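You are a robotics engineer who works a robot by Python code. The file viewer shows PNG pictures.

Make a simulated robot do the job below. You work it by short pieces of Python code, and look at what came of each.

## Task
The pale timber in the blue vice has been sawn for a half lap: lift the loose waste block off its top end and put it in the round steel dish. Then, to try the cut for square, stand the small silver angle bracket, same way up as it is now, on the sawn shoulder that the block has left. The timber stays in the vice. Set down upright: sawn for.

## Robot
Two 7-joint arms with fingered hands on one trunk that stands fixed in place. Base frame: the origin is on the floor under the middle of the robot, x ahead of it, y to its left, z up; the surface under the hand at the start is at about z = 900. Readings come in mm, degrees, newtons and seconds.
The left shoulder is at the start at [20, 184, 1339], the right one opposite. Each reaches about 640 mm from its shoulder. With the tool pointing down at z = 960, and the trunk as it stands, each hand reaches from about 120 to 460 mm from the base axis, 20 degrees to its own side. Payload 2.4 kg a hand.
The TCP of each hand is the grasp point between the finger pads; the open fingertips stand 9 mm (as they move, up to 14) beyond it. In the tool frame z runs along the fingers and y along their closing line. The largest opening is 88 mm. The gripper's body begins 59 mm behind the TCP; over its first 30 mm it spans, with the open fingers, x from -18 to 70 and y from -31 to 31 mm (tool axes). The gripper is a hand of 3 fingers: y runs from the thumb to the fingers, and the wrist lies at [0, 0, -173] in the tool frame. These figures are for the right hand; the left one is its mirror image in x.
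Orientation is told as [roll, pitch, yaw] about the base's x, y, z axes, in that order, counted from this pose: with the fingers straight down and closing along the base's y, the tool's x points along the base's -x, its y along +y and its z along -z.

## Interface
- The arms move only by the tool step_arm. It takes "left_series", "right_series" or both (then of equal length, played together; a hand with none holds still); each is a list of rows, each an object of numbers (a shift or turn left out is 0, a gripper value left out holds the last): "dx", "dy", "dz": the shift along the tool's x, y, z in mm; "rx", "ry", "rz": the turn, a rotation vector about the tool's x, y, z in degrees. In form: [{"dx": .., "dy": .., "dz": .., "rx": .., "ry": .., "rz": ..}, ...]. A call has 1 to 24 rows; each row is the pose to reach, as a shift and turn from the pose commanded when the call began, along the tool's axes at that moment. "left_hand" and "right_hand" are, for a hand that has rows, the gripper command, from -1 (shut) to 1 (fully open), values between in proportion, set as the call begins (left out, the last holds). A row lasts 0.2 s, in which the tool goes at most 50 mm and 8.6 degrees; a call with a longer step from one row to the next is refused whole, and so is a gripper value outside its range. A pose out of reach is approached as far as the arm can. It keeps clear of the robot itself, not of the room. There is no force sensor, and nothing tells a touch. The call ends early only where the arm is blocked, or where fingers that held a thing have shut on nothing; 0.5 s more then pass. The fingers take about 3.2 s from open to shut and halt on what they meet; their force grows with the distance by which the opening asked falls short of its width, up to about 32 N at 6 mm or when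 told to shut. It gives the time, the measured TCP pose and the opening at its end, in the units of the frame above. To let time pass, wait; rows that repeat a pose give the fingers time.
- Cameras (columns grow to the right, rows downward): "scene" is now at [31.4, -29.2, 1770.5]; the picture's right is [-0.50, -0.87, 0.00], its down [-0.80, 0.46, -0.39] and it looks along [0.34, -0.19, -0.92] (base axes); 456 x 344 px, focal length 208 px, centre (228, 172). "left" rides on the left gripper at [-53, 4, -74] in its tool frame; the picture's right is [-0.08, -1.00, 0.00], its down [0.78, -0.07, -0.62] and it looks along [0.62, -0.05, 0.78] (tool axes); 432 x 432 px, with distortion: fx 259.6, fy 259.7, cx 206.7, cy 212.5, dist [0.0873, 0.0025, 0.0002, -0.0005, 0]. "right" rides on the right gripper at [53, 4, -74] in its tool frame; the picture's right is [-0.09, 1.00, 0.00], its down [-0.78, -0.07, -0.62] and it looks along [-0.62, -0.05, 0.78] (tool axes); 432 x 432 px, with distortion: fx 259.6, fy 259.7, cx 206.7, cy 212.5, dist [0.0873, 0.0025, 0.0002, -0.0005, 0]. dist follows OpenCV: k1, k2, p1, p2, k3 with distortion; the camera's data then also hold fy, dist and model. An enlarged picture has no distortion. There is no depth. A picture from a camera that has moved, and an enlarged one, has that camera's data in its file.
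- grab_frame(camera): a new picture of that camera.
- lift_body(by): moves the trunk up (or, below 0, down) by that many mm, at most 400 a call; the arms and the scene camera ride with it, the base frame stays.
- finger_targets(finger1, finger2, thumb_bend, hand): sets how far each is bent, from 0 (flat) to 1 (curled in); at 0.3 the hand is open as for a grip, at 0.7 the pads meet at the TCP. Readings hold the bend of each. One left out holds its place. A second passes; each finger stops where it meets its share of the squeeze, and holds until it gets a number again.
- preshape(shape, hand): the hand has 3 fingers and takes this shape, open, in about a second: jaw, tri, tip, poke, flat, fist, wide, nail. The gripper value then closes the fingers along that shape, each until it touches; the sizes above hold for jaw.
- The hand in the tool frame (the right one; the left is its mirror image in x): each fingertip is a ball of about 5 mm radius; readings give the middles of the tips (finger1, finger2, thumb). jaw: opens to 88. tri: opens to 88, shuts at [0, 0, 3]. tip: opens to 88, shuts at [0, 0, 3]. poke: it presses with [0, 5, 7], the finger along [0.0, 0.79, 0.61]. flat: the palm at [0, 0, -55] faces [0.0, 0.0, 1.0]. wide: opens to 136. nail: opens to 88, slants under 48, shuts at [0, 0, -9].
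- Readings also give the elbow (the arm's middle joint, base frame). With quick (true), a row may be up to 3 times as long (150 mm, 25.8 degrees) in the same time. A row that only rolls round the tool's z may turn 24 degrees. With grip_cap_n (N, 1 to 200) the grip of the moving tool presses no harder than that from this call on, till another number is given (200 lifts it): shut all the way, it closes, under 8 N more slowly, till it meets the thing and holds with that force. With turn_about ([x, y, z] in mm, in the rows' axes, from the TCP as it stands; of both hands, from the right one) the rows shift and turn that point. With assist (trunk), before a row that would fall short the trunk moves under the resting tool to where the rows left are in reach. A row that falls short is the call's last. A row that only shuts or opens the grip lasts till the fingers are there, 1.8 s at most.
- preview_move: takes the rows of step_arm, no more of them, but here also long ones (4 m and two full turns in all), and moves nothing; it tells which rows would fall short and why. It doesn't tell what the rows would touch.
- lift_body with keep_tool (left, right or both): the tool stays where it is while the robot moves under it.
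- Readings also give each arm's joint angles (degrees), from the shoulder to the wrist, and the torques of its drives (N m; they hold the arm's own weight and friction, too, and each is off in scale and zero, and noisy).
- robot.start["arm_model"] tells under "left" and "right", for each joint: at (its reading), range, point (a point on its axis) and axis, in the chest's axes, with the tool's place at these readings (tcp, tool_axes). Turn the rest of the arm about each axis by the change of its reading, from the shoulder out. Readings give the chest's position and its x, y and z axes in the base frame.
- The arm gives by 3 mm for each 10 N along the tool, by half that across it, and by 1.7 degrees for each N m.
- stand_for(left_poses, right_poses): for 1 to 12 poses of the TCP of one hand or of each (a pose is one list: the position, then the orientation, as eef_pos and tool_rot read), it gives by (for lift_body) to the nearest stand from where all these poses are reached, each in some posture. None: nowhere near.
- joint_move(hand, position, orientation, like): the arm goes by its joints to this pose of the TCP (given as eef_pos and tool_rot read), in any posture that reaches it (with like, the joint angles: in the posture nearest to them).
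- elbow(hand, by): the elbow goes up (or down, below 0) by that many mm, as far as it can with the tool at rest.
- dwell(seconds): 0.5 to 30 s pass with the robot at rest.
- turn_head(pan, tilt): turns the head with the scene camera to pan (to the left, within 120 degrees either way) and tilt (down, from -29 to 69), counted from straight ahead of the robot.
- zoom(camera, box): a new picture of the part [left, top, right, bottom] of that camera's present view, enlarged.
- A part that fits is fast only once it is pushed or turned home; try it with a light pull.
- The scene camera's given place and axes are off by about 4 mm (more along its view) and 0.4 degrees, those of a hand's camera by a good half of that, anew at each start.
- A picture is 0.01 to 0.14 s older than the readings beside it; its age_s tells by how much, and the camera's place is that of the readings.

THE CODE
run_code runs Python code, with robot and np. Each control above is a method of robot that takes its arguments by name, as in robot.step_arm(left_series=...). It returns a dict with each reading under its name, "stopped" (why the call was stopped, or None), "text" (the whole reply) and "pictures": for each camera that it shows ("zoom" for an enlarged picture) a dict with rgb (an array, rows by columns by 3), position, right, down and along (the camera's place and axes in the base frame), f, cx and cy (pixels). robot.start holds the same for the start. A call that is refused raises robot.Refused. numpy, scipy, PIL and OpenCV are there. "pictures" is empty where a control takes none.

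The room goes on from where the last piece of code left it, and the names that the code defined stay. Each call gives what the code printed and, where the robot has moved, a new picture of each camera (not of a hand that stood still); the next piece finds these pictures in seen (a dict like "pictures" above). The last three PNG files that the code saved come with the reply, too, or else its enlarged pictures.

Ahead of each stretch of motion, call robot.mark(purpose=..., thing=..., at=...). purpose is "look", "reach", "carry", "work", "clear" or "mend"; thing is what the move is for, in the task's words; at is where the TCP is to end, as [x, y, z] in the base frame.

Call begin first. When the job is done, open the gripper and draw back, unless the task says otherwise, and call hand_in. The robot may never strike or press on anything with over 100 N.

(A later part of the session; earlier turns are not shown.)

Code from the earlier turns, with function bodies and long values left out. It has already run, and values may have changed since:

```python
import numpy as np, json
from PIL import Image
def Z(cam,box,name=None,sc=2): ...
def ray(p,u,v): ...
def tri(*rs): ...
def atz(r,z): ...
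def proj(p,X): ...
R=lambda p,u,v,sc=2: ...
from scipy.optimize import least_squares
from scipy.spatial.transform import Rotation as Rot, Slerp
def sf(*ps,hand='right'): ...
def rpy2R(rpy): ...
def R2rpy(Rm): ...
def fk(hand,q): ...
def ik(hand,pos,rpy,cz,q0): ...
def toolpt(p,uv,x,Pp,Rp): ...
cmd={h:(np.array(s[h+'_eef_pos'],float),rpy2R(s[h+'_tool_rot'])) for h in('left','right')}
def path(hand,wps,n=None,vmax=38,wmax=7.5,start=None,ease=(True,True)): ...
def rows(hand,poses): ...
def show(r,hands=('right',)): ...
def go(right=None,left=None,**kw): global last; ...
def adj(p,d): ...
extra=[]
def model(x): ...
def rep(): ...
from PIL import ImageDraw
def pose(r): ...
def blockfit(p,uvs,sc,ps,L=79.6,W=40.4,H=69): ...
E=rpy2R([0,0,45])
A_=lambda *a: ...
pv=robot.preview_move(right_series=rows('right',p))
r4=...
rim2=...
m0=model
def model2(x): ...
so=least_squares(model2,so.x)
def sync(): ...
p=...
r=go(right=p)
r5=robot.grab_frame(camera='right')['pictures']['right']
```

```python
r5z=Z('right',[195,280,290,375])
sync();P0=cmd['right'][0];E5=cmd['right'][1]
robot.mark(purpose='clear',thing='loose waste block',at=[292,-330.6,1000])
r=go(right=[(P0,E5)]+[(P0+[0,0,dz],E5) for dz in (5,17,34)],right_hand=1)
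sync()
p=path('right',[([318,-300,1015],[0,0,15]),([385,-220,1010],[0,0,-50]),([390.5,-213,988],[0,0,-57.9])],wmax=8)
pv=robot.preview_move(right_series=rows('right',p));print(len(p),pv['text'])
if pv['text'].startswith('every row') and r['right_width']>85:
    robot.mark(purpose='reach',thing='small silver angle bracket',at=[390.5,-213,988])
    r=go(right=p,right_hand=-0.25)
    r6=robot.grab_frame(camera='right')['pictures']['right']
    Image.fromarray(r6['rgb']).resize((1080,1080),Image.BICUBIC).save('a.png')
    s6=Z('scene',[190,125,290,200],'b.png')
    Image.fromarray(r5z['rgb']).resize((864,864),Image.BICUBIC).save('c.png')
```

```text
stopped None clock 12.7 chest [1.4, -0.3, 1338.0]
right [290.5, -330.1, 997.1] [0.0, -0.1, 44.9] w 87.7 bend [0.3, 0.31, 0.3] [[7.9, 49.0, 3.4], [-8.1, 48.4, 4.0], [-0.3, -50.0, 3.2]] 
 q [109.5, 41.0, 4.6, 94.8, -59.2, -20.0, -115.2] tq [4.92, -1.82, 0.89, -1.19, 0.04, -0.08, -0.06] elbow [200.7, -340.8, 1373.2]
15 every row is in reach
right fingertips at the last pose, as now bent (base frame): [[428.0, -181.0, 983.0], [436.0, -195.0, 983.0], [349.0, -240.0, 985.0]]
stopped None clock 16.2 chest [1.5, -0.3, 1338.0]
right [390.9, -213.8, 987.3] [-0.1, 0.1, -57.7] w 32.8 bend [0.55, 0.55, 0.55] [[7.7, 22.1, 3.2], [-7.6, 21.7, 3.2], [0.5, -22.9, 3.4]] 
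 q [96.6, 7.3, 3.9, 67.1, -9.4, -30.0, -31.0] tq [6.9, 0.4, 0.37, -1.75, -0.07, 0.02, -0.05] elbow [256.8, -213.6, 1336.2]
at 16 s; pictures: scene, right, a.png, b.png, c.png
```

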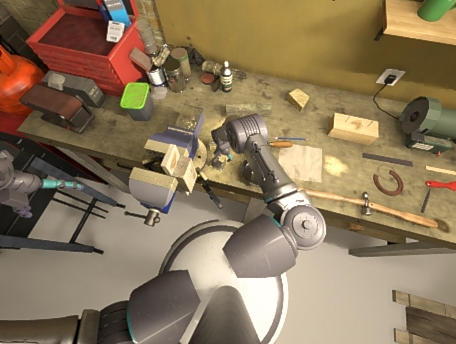

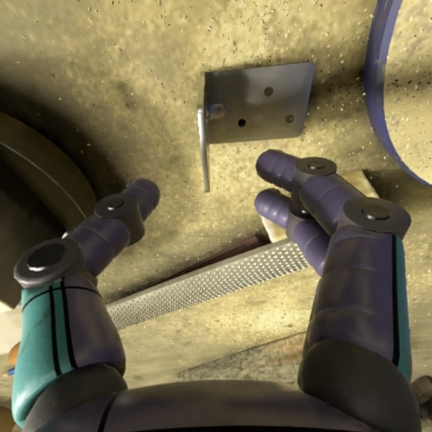

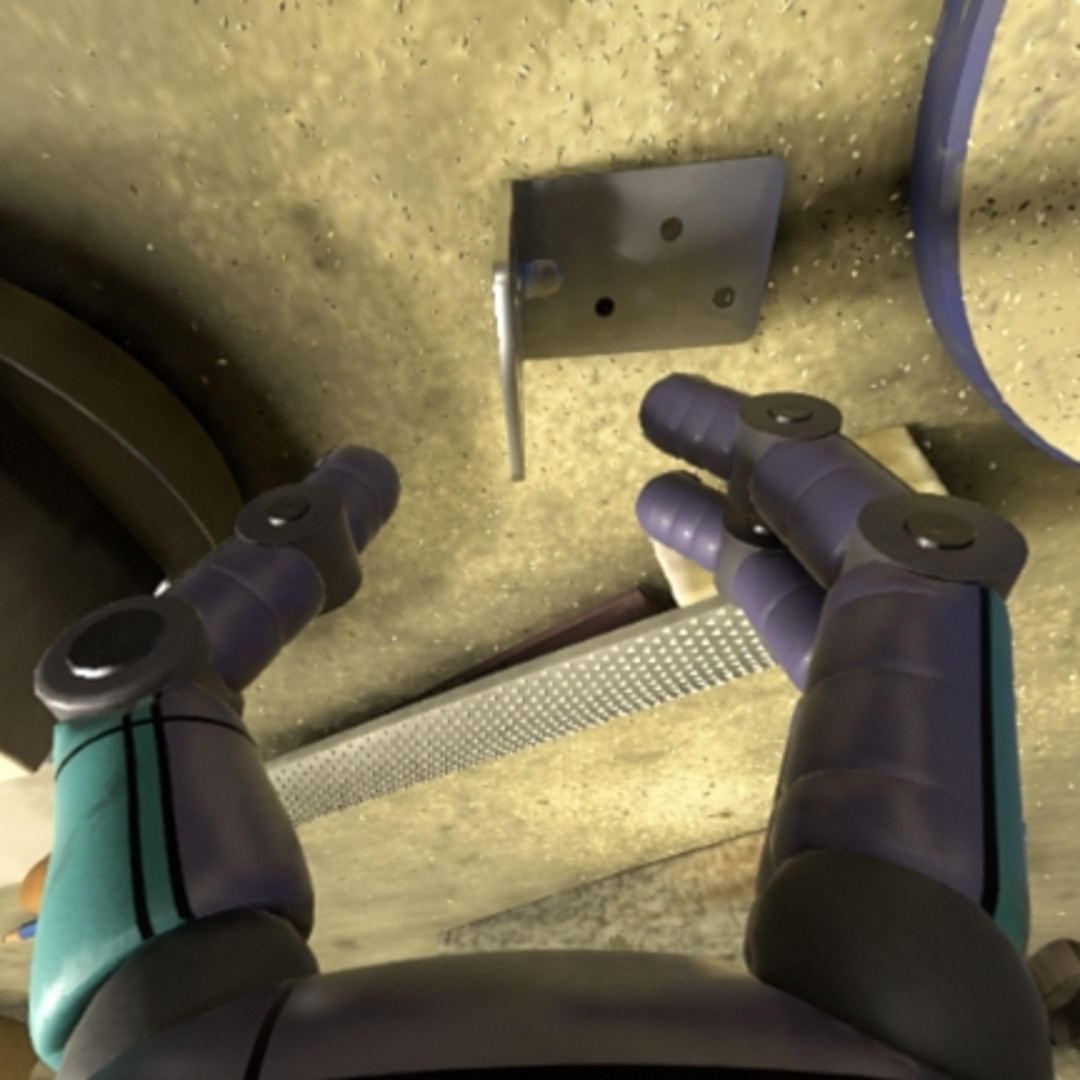

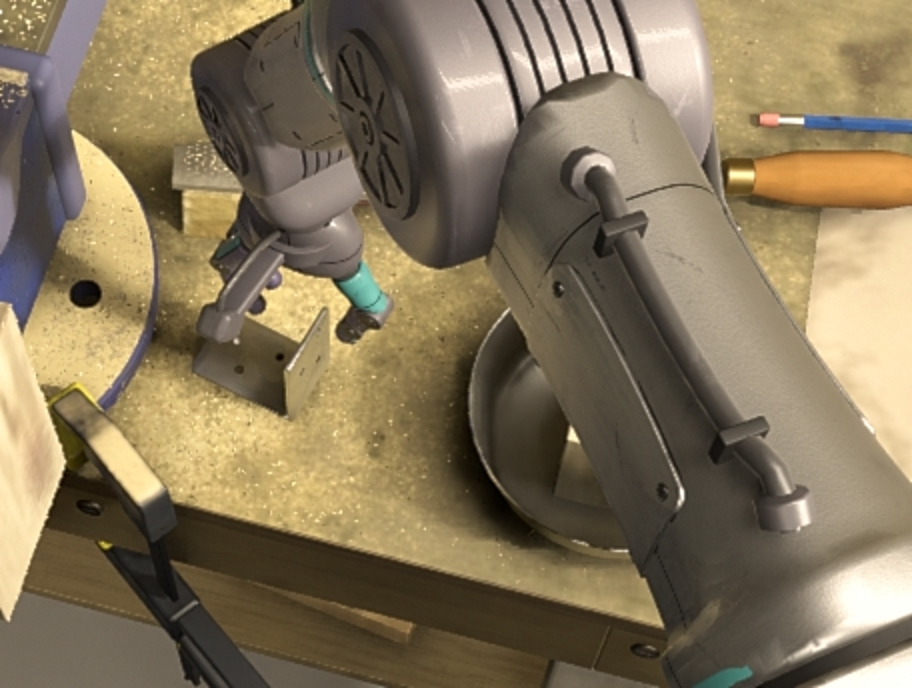

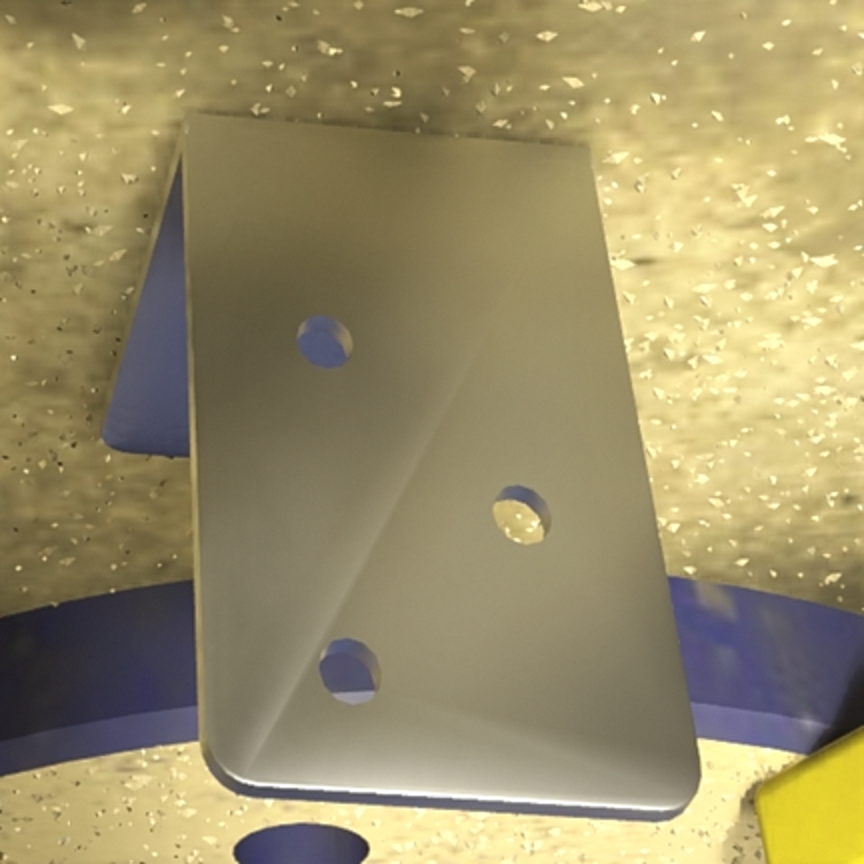

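```python
r6z=Z('right',[180,52,330,202],'a.png',sc=3); pose6=pose(r)
extra[:]=[('r',r4,'topn',(654*.8,765*.8)),('r',r4,'topf',(542*.8,760*.8)),
 ('r',r5z,'botf',(188,112)),('r',r5z,'botn',(590,146)),('r',r5z,'topf',(204,786)),('r',r5z,'topn',(705,815)),
 ('r',r6,'h1',(723*.8,297*.8)),('r',r6,'h2',(671*.8,229*.8)),('r',r6,'h3',(604*.8,307*.8))]
so=least_squares(model2,so.x); sd=np.sqrt(np.diag(np.linalg.inv(so.jac.T@so.jac)));rep()
def brk_lines(k,Rb,L=60,W=40,H=60,t=2.3):
    prof=[(0,0),(L,0),(L,t),(t,t),(t,H),(0,H),(0,0)]
    out=[[k+Rb@A_(a,w,b) for a,b in prof] for w in(-W/2,W/2)]
    out+=[[k+Rb@A_(a,w,b) for w in(-W/2,W/2)] for a,b in prof[:-1]]
    return out
def overlay(p,lines,name,sc=3,d=None):
    im=Image.fromarray(p['rgb']);im=im.resize((int(im.width*sc),int(im.height*sc)),Image.BICUBIC);dr=ImageDraw.Draw(im)
    pa=adj(p,so.x[12:18] if d is None else d)
    for l in lines: dr.line([tuple(proj(pa,X)*sc) for X in l],fill='red',width=1)
    im.save(name)
k=so.x[25:28];Rb=Rot.from_euler('z',so.x[28],degrees=True).as_matrix()
overlay(r6z,brk_lines(k,Rb,*so.x[29:32]),'b.png')
print('in tool',pose6[1].T@(k+Rb@A_(1.1,0,so.x[31])-pose6[0]))
```

```text
49.45484986957121 191
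[[ 2.26 -1.4   0.4   0.47  0.02 -0.2 ]
 [ 0.98  1.92  3.87 -0.19 -0.12  0.09]
 [ 0.11  1.03  3.16 -0.01  0.1  -0.2 ]] [0.32 1.13 1.46 0.05 0.05 0.06]
block [ 375.85  -42.96 1182.62  -44.95   79.46   40.48   69.23] [0.42 0.33 1.91 0.17 0.32 0.33 0.65]
brk [ 387.38 -214.26  901.04   31.99   59.05   39.02   58.76] [0.3  0.37 1.85 0.25 0.34 0.25 0.45]
dish [ 289.95 -332.01  942.26   74.44  227.62] [0.42 0.48 2.05 0.28 0.95]
in tool [ 1.44 -2.07 27.5 ]
at 16 s; pictures: a.png, b.png
```

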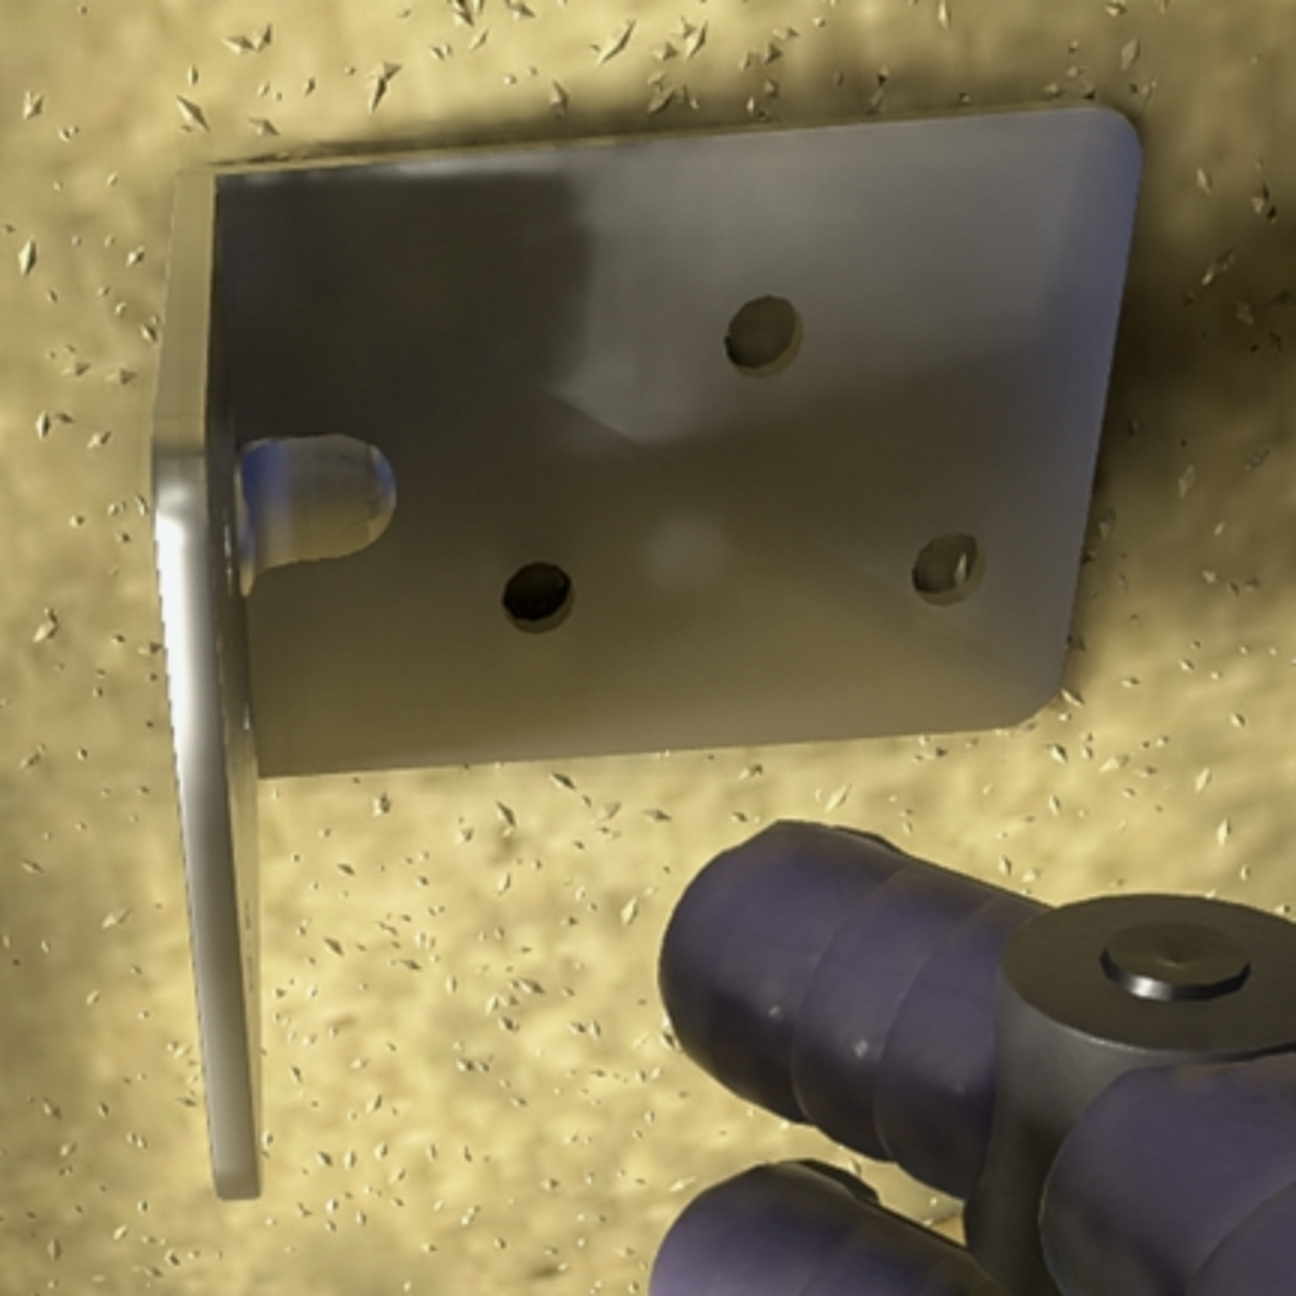

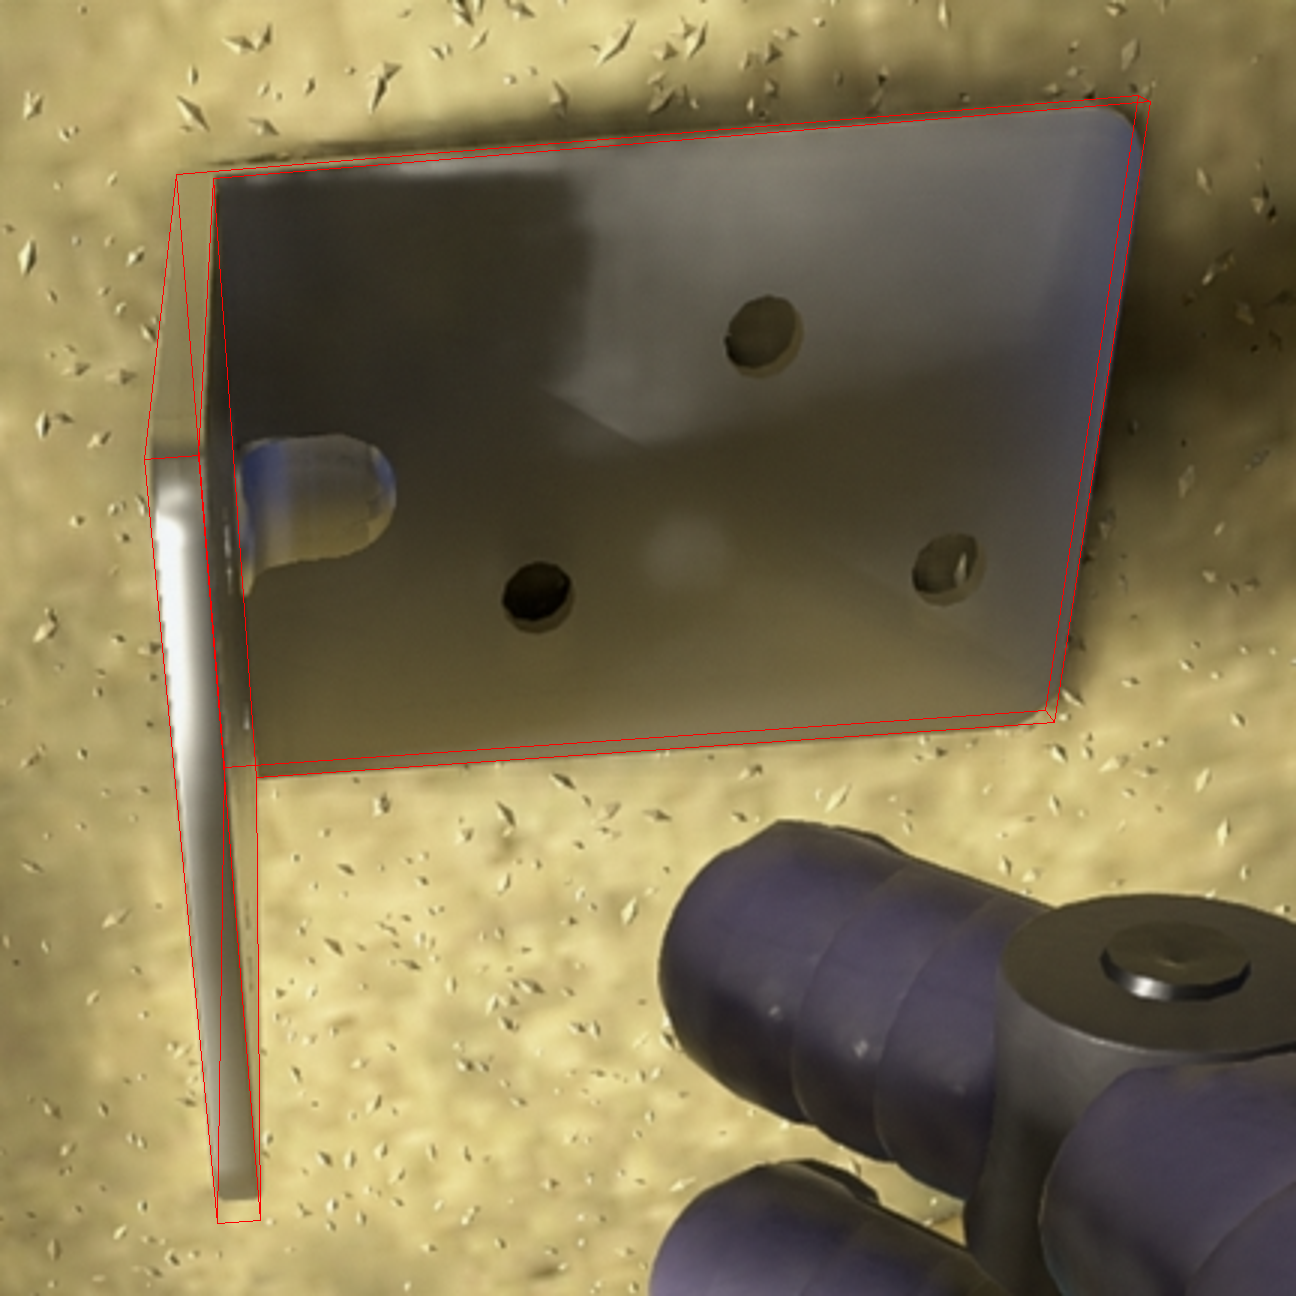

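```python
sync()
T=pose6[0]+pose6[1]@A_(1.2,-1.4,0);T[2]=947.5;print(T)
robot.mark(purpose='reach',thing='small silver angle bracket',at=[round(float(a),1) for a in T])
r=go(right=path('right',[([T[0],T[1],968],[0,0,-58.3]),(T,[0,0,-58.3])],vmax=16))
r7=robot.grab_frame(camera='right')['pictures']['right']
Image.fromarray(r7['rgb']).resize((1080,1080),Image.BICUBIC).save('a.png')
if np.linalg.norm(pose(r)[0]-T)<2.5:
    r=go(right=[cmd['right']],right_hand=-1,grip_cap_n=25)
    r8=robot.grab_frame(camera='right')['pictures']['right'];pose8=pose(r)
    overlay(r8,brk_lines(k,Rb,*so.x[29:32]),'b.png',sc=2.5)
    r8z=Z('right',[170,70,380,280],'c.png',sc=3)
```

```text
[ 389.08 -213.53  947.5 ]
stopped None clock 17.4 chest [1.5, -0.3, 1338.0]
right [389.6, -214.0, 948.0] [0.1, -0.3, -58.1] w 32.8 bend [0.55, 0.55, 0.55] [[7.7, 22.1, 3.2], [-7.6, 21.7, 3.2], [0.5, -22.9, 3.4]] 
 q [87.0, 6.8, 4.7, 57.5, -9.1, -29.6, -31.1] tq [7.33, 0.59, 0.17, -1.36, -0.02, 0.05, -0.04] elbow [257.2, -211.7, 1299.9]
stopped None clock 19.5 chest [1.5, -0.2, 1338.0]
right [389.5, -214.1, 948.1] [0.1, -0.3, -58.1] w 0.0 bend [0.71, 0.71, 0.72] [[7.1, 5.2, 2.9], [-8.0, 4.3, 2.5], [0.0, -3.0, 1.7]] 
 q [87.1, 6.8, 4.7, 57.6, -9.1, -29.5, -31.1] tq [7.48, 0.46, 0.17, -1.23, -0.03, 0.01, -0.03] elbow [255.0, -209.1, 1301.2]
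at 20 s; pictures: scene, right, a.png, b.png, c.png
```

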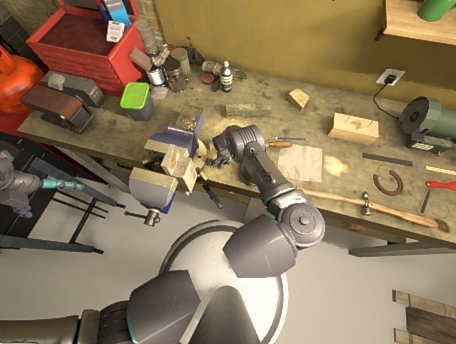

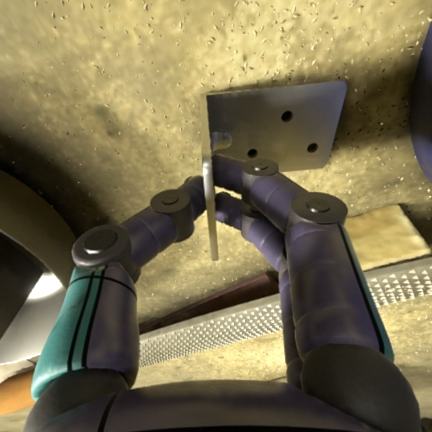

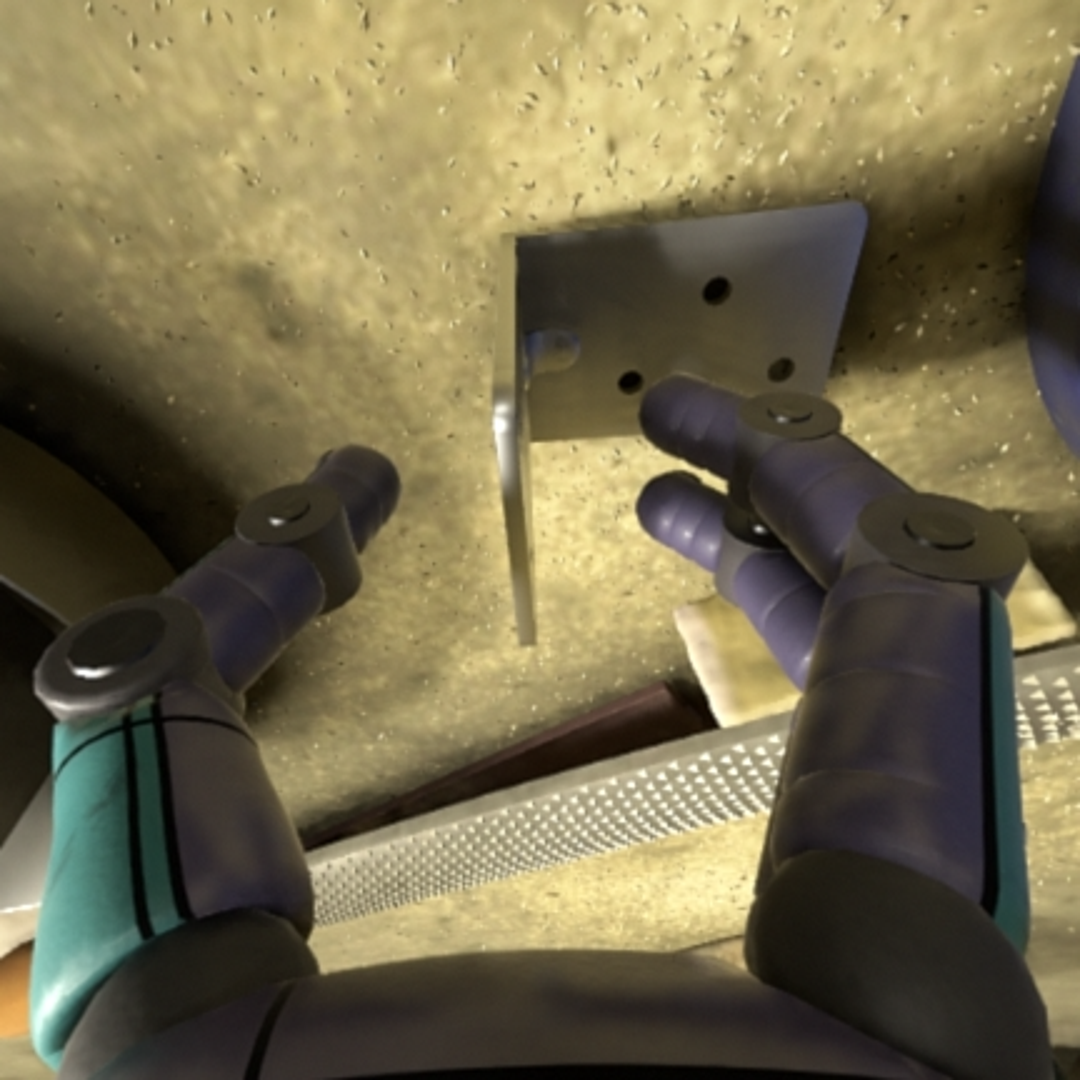

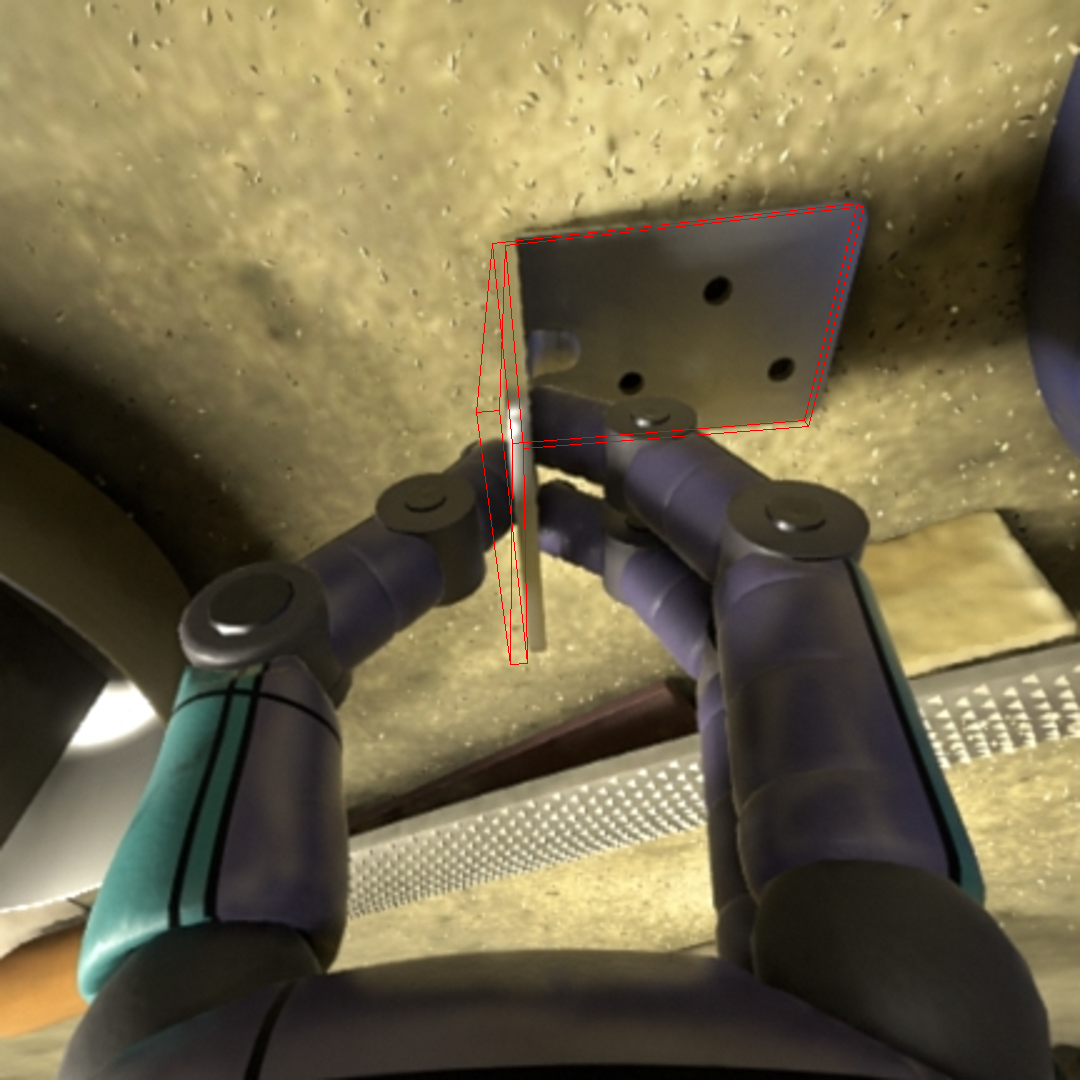

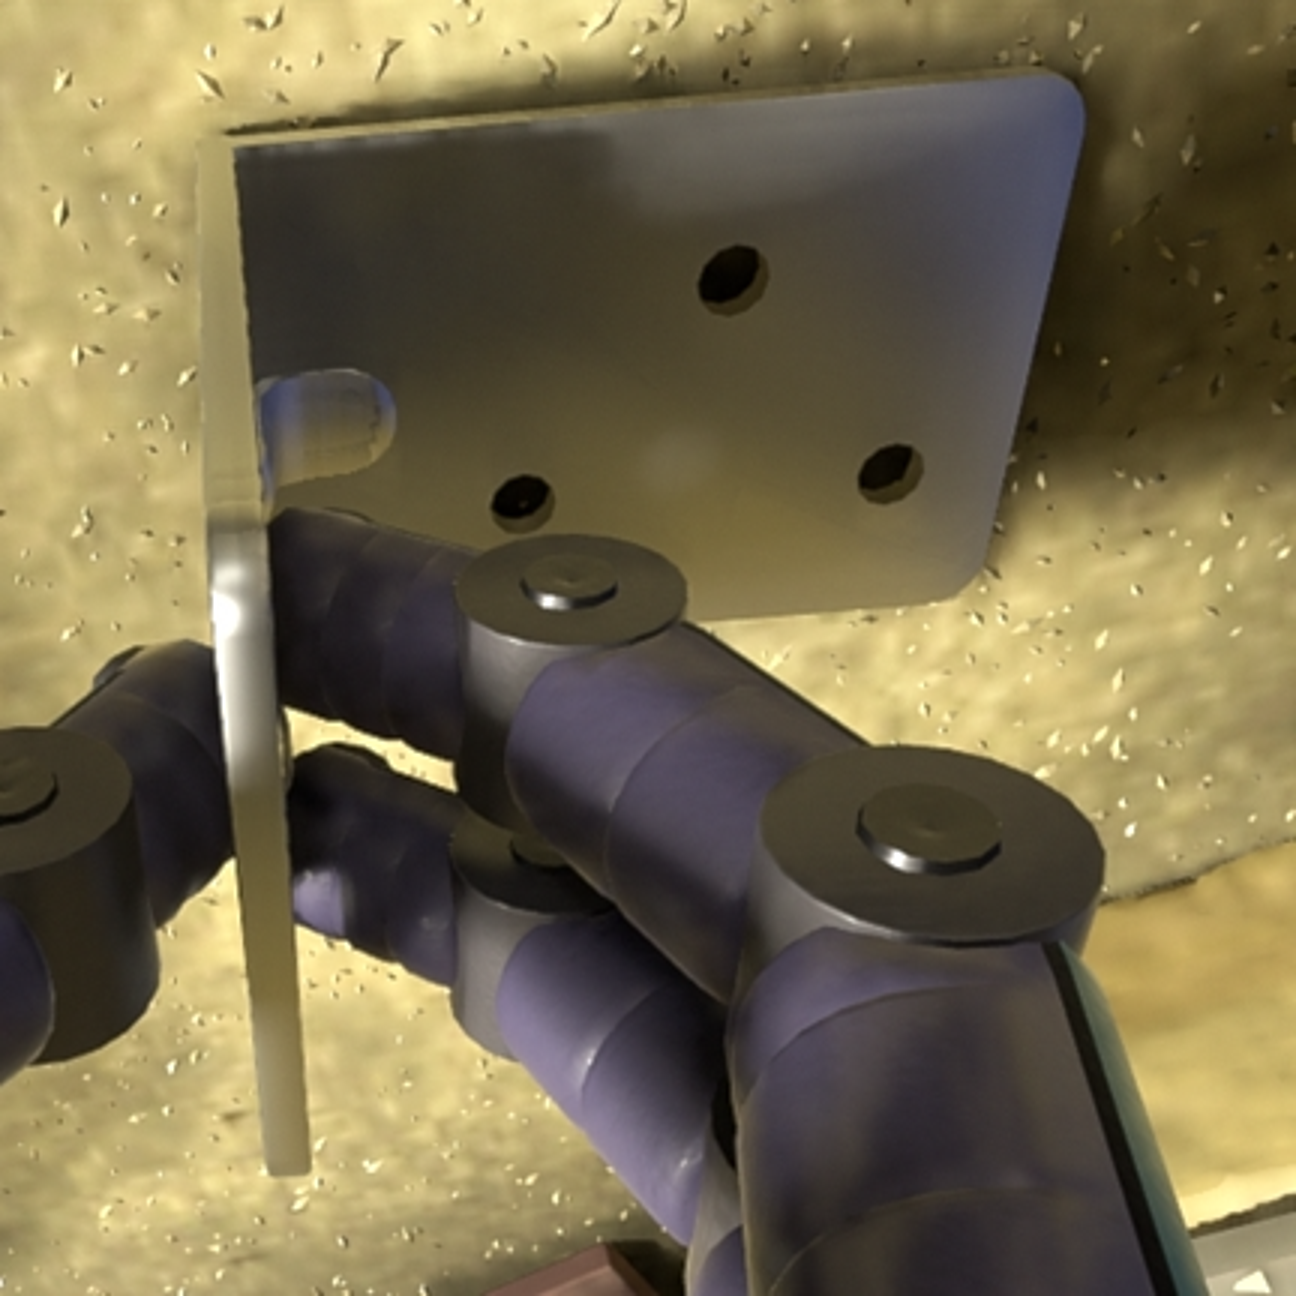

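```python
sync();P0,E8=cmd['right']
robot.mark(purpose='carry',thing='small silver angle bracket',at=[389.5,-214,983])
r=go(right=[(P0+[0,0,dz],E8) for dz in (4,12,24,35)])
r9=robot.grab_frame(camera='right')['pictures']['right'];pose9=pose(r)
r9z=Z('right',[170,70,380,280],'a.png',sc=3)
```

```text
stopped None clock 20.7 chest [1.5, -0.2, 1338.0]
right [388.6, -212.9, 981.1] [0.1, -0.3, -58.1] w 0.0 bend [0.71, 0.71, 0.72] [[7.1, 5.2, 2.9], [-8.0, 4.3, 2.5], [0.0, -3.0, 1.7]] 
 q [96.2, 6.9, 3.5, 67.8, -9.3, -28.4, -30.1] tq [6.88, -0.29, 0.01, -1.98, 0.0, -0.08, -0.01] elbow [260.2, -209.1, 1336.2]
at 21 s; pictures: scene, right, a.png
```

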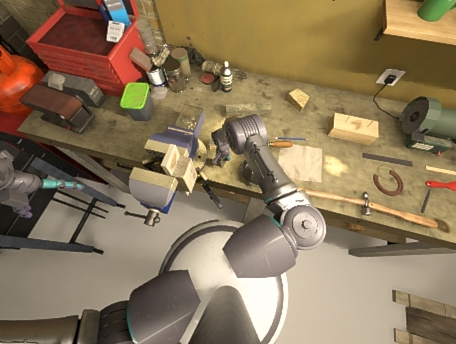

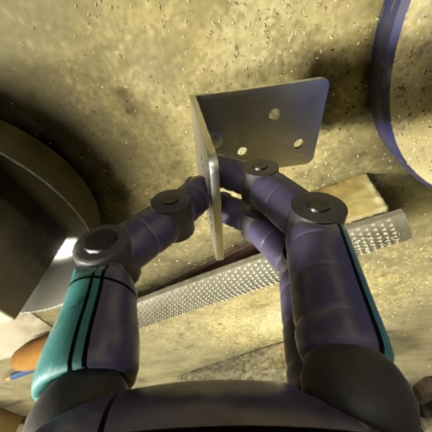

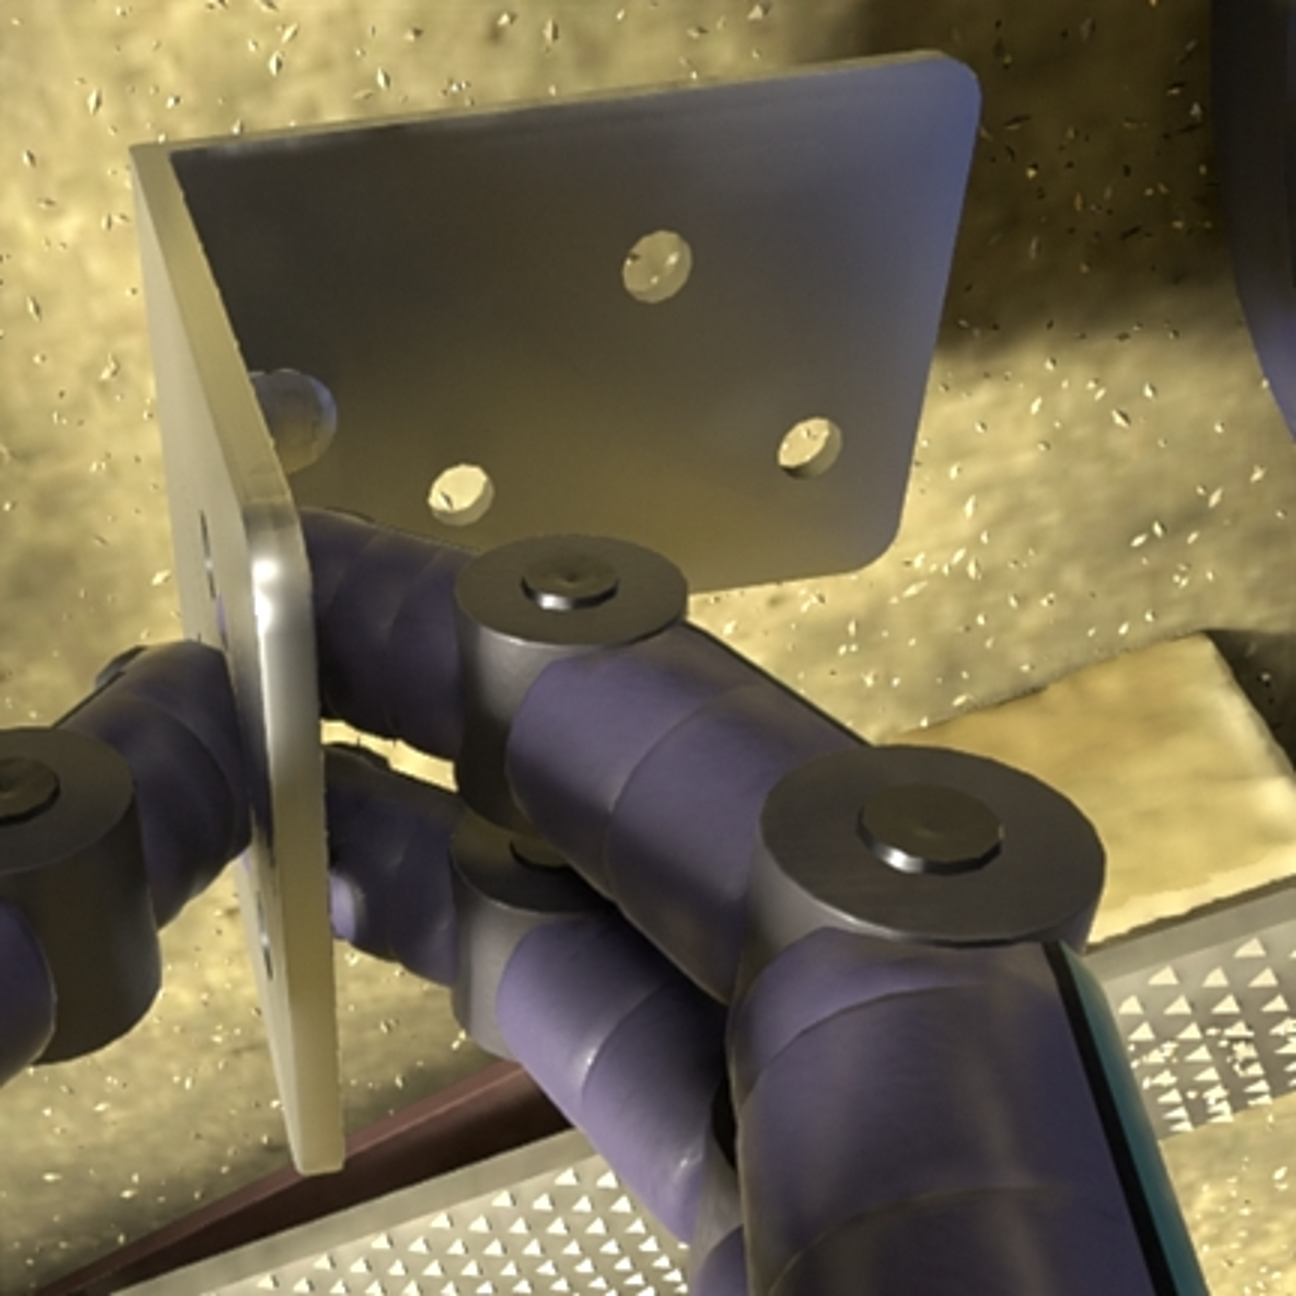

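```python
Hl={n:Rb.T@(A_(so.x[37+2*i],so.x[38+2*i],k[2]+2)-k) for i,n in enumerate(['h1','h2','h3'])};print(Hl)
kL,kW,kH=59.3,39.3,58.8
def brkfit(p,ps,P,lines,sc=3):
    pa=adj(p,so.x[12:18]); B0=np.array([[0,1,0],[1,0,0],[0,0,-1.]]).T
    loc=dict(Hl);loc['in']=A_(2.3,kW/2,2.3);loc['out']=A_(0,kW/2,0)
    L={'near':(A_(2,kW/2,2.3),A_(kL,kW/2,2.3)),'toe':(A_(kL,kW/2,2.3),A_(kL,-kW/2,2.3)),'far':(A_(2,-kW/2,2.3),A_(kL,-kW/2,2.3)),'topin':(A_(2.3,kW/2,kH),A_(2.3,-kW/2,kH)),'topout':(A_(0,kW/2,kH),A_(0,-kW/2,kH))}
    loc['tf']=A_(1.15,-kW/2+0.9,kH-1.2)
    def W(x,X): return ps[0]+ps[1]@(x[:3]+Rot.from_rotvec(np.radians(x[3:])).as_matrix()@B0@X)
    def f(x):
        out=[]
        for n,uv in P.items(): out+=list(proj(pa,W(x,loc[n]))-np.array(uv)/sc)
        for n,uv in lines:
            a,b=[proj(pa,W(x,X)) for X in L[n]];d=(b-a)/np.linalg.norm(b-a);q=np.array(uv)/sc-a;out.append(d[0]*q[1]-d[1]*q[0])
        return out
    o=least_squares(f,A_(0,0,47,0,0,0));print('fit',o.x,o.cost)
    return o.x[:3],Rot.from_rotvec(np.radians(o.x[3:])).as_matrix()@B0
b8=brkfit(r8z,pose8,{'h1':(891,473),'h2':(733,280),'h3':(522,503),'in':(234,149),'tf':(289,1175)},[('near',(1000,82)),('toe',(1075,180)),('toe',(993,540)),('far',(800,612)),('topin',(276,660)),('topin',(308,1100)),('topout',(216,660)),('topout',(262,1100))])
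b9=brkfit(r9z,pose9,{'h1':(810,447),'h2':(657,266),'h3':(461,494),'in':(170,154),'out':(131,146),'tf':(321,1171)},[('near',(900,62)),('toe',(974,150)),('toe',(904,500)),('far',(800,580)),('topin',(318,660)),('topin',(341,1100)),('topout',(258,660)),('topout',(293,1100))])
```

```text
{'h1': array([50.57, -8.14,  2.  ]), 'h2': array([36.93,  7.86,  2.  ]), 'h3': array([22.39, -7.85,  2.  ])}
fit [ 2.13 -0.42 46.81  1.43  0.88  0.2 ] 2.091266043777802
fit [ 1.12 -6.37 43.15  7.67  0.98  0.15] 3.3975885472980756
at 21 s; pictures: none, as the robot has not moved
```

```python
sync()
p=path('right',[([382,-207,1085],[0,0,-28]),([374,-150,1190],[0,0,18]),([384,-80,1202],[0,0,43]),([388.5,-65.7,1191],[0,0,45])],wmax=7.2,vmax=30)
for a in p: print(a[0],R2rpy(a[1]))
pv=robot.preview_move(right_series=rows('right',p));print(len(p),pv['text'])
if pv['text'].startswith('every row'):
    robot.mark(purpose='carry',thing='small silver angle bracket',at=[388.5,-65.7,1191])
    r=go(right=p)
    r10=robot.grab_frame(camera='right')['pictures']['right'];pose10=pose(r)
    Image.fromarray(r10['rgb']).resize((1080,1080),Image.BICUBIC).save('a.png')
    r10z=Z('right',[150,50,380,280],'b.png',sc=3)
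    s10=Z('scene',[150,125,226,182],'c.png')
```

```text
[ 388.05 -212.85  990.17] [  0.09  -0.27 -55.77]
[ 386.95 -212.49 1008.23] [  0.07  -0.2  -51.04]
[ 385.35 -211.36 1034.02] [  0.04  -0.11 -43.98]
[ 383.82 -209.67 1058.01] [  0.01  -0.04 -36.92]
[ 382.37 -207.59 1079.72] [  0.    -0.   -29.86]
[ 380.92 -204.59 1099.75] [  0.    0.  -22.8]
[ 379.31 -199.16 1120.01] [  0.     0.   -15.74]
[ 377.68 -191.59 1139.63] [ 0.    0.   -8.67]
[ 376.18 -182.23 1157.58] [ 0.    0.   -1.61]
[ 374.97 -171.47 1172.81] [0.   0.   5.45]
[ 374.2  -159.66 1184.3 ] [ 0.    0.   12.51]
[ 374.05 -147.1  1191.14] [ 0.    0.   19.57]
[ 375.28 -132.04 1195.59] [ 0.    0.   26.63]
[ 377.79 -113.78 1199.19] [ 0.    0.   33.69]
[ 381.93  -90.28 1201.71] [ 0.    0.   40.75]
[ 386.18  -72.42 1197.61] [ 0.    0.   44.19]
[ 388.5  -65.7 1191. ] [ 0.  0. 45.]
17 every row is in reach
right fingertips at the last pose, as now bent (base frame): [[382.0, -68.0, 1189.0], [393.0, -57.0, 1189.0], [393.0, -68.0, 1190.0]]
stopped None clock 24.5 chest [1.6, -0.2, 1338.0]
right [391.5, -65.0, 1193.5] [0.0, 0.2, 44.7] w 0.0 bend [0.71, 0.71, 0.72] [[7.1, 5.2, 2.9], [-7.7, 3.8, 3.1], [0.0, -3.0, 1.7]] 
 q [126.5, 1.9, 33.3, 77.7, -32.5, -58.9, -96.4] tq [6.88, 0.75, 1.27, -1.7, -0.02, 0.05, -0.02] elbow [225.8, -178.2, 1463.0]
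at 25 s; pictures: scene, right, a.png, b.png, c.png
```

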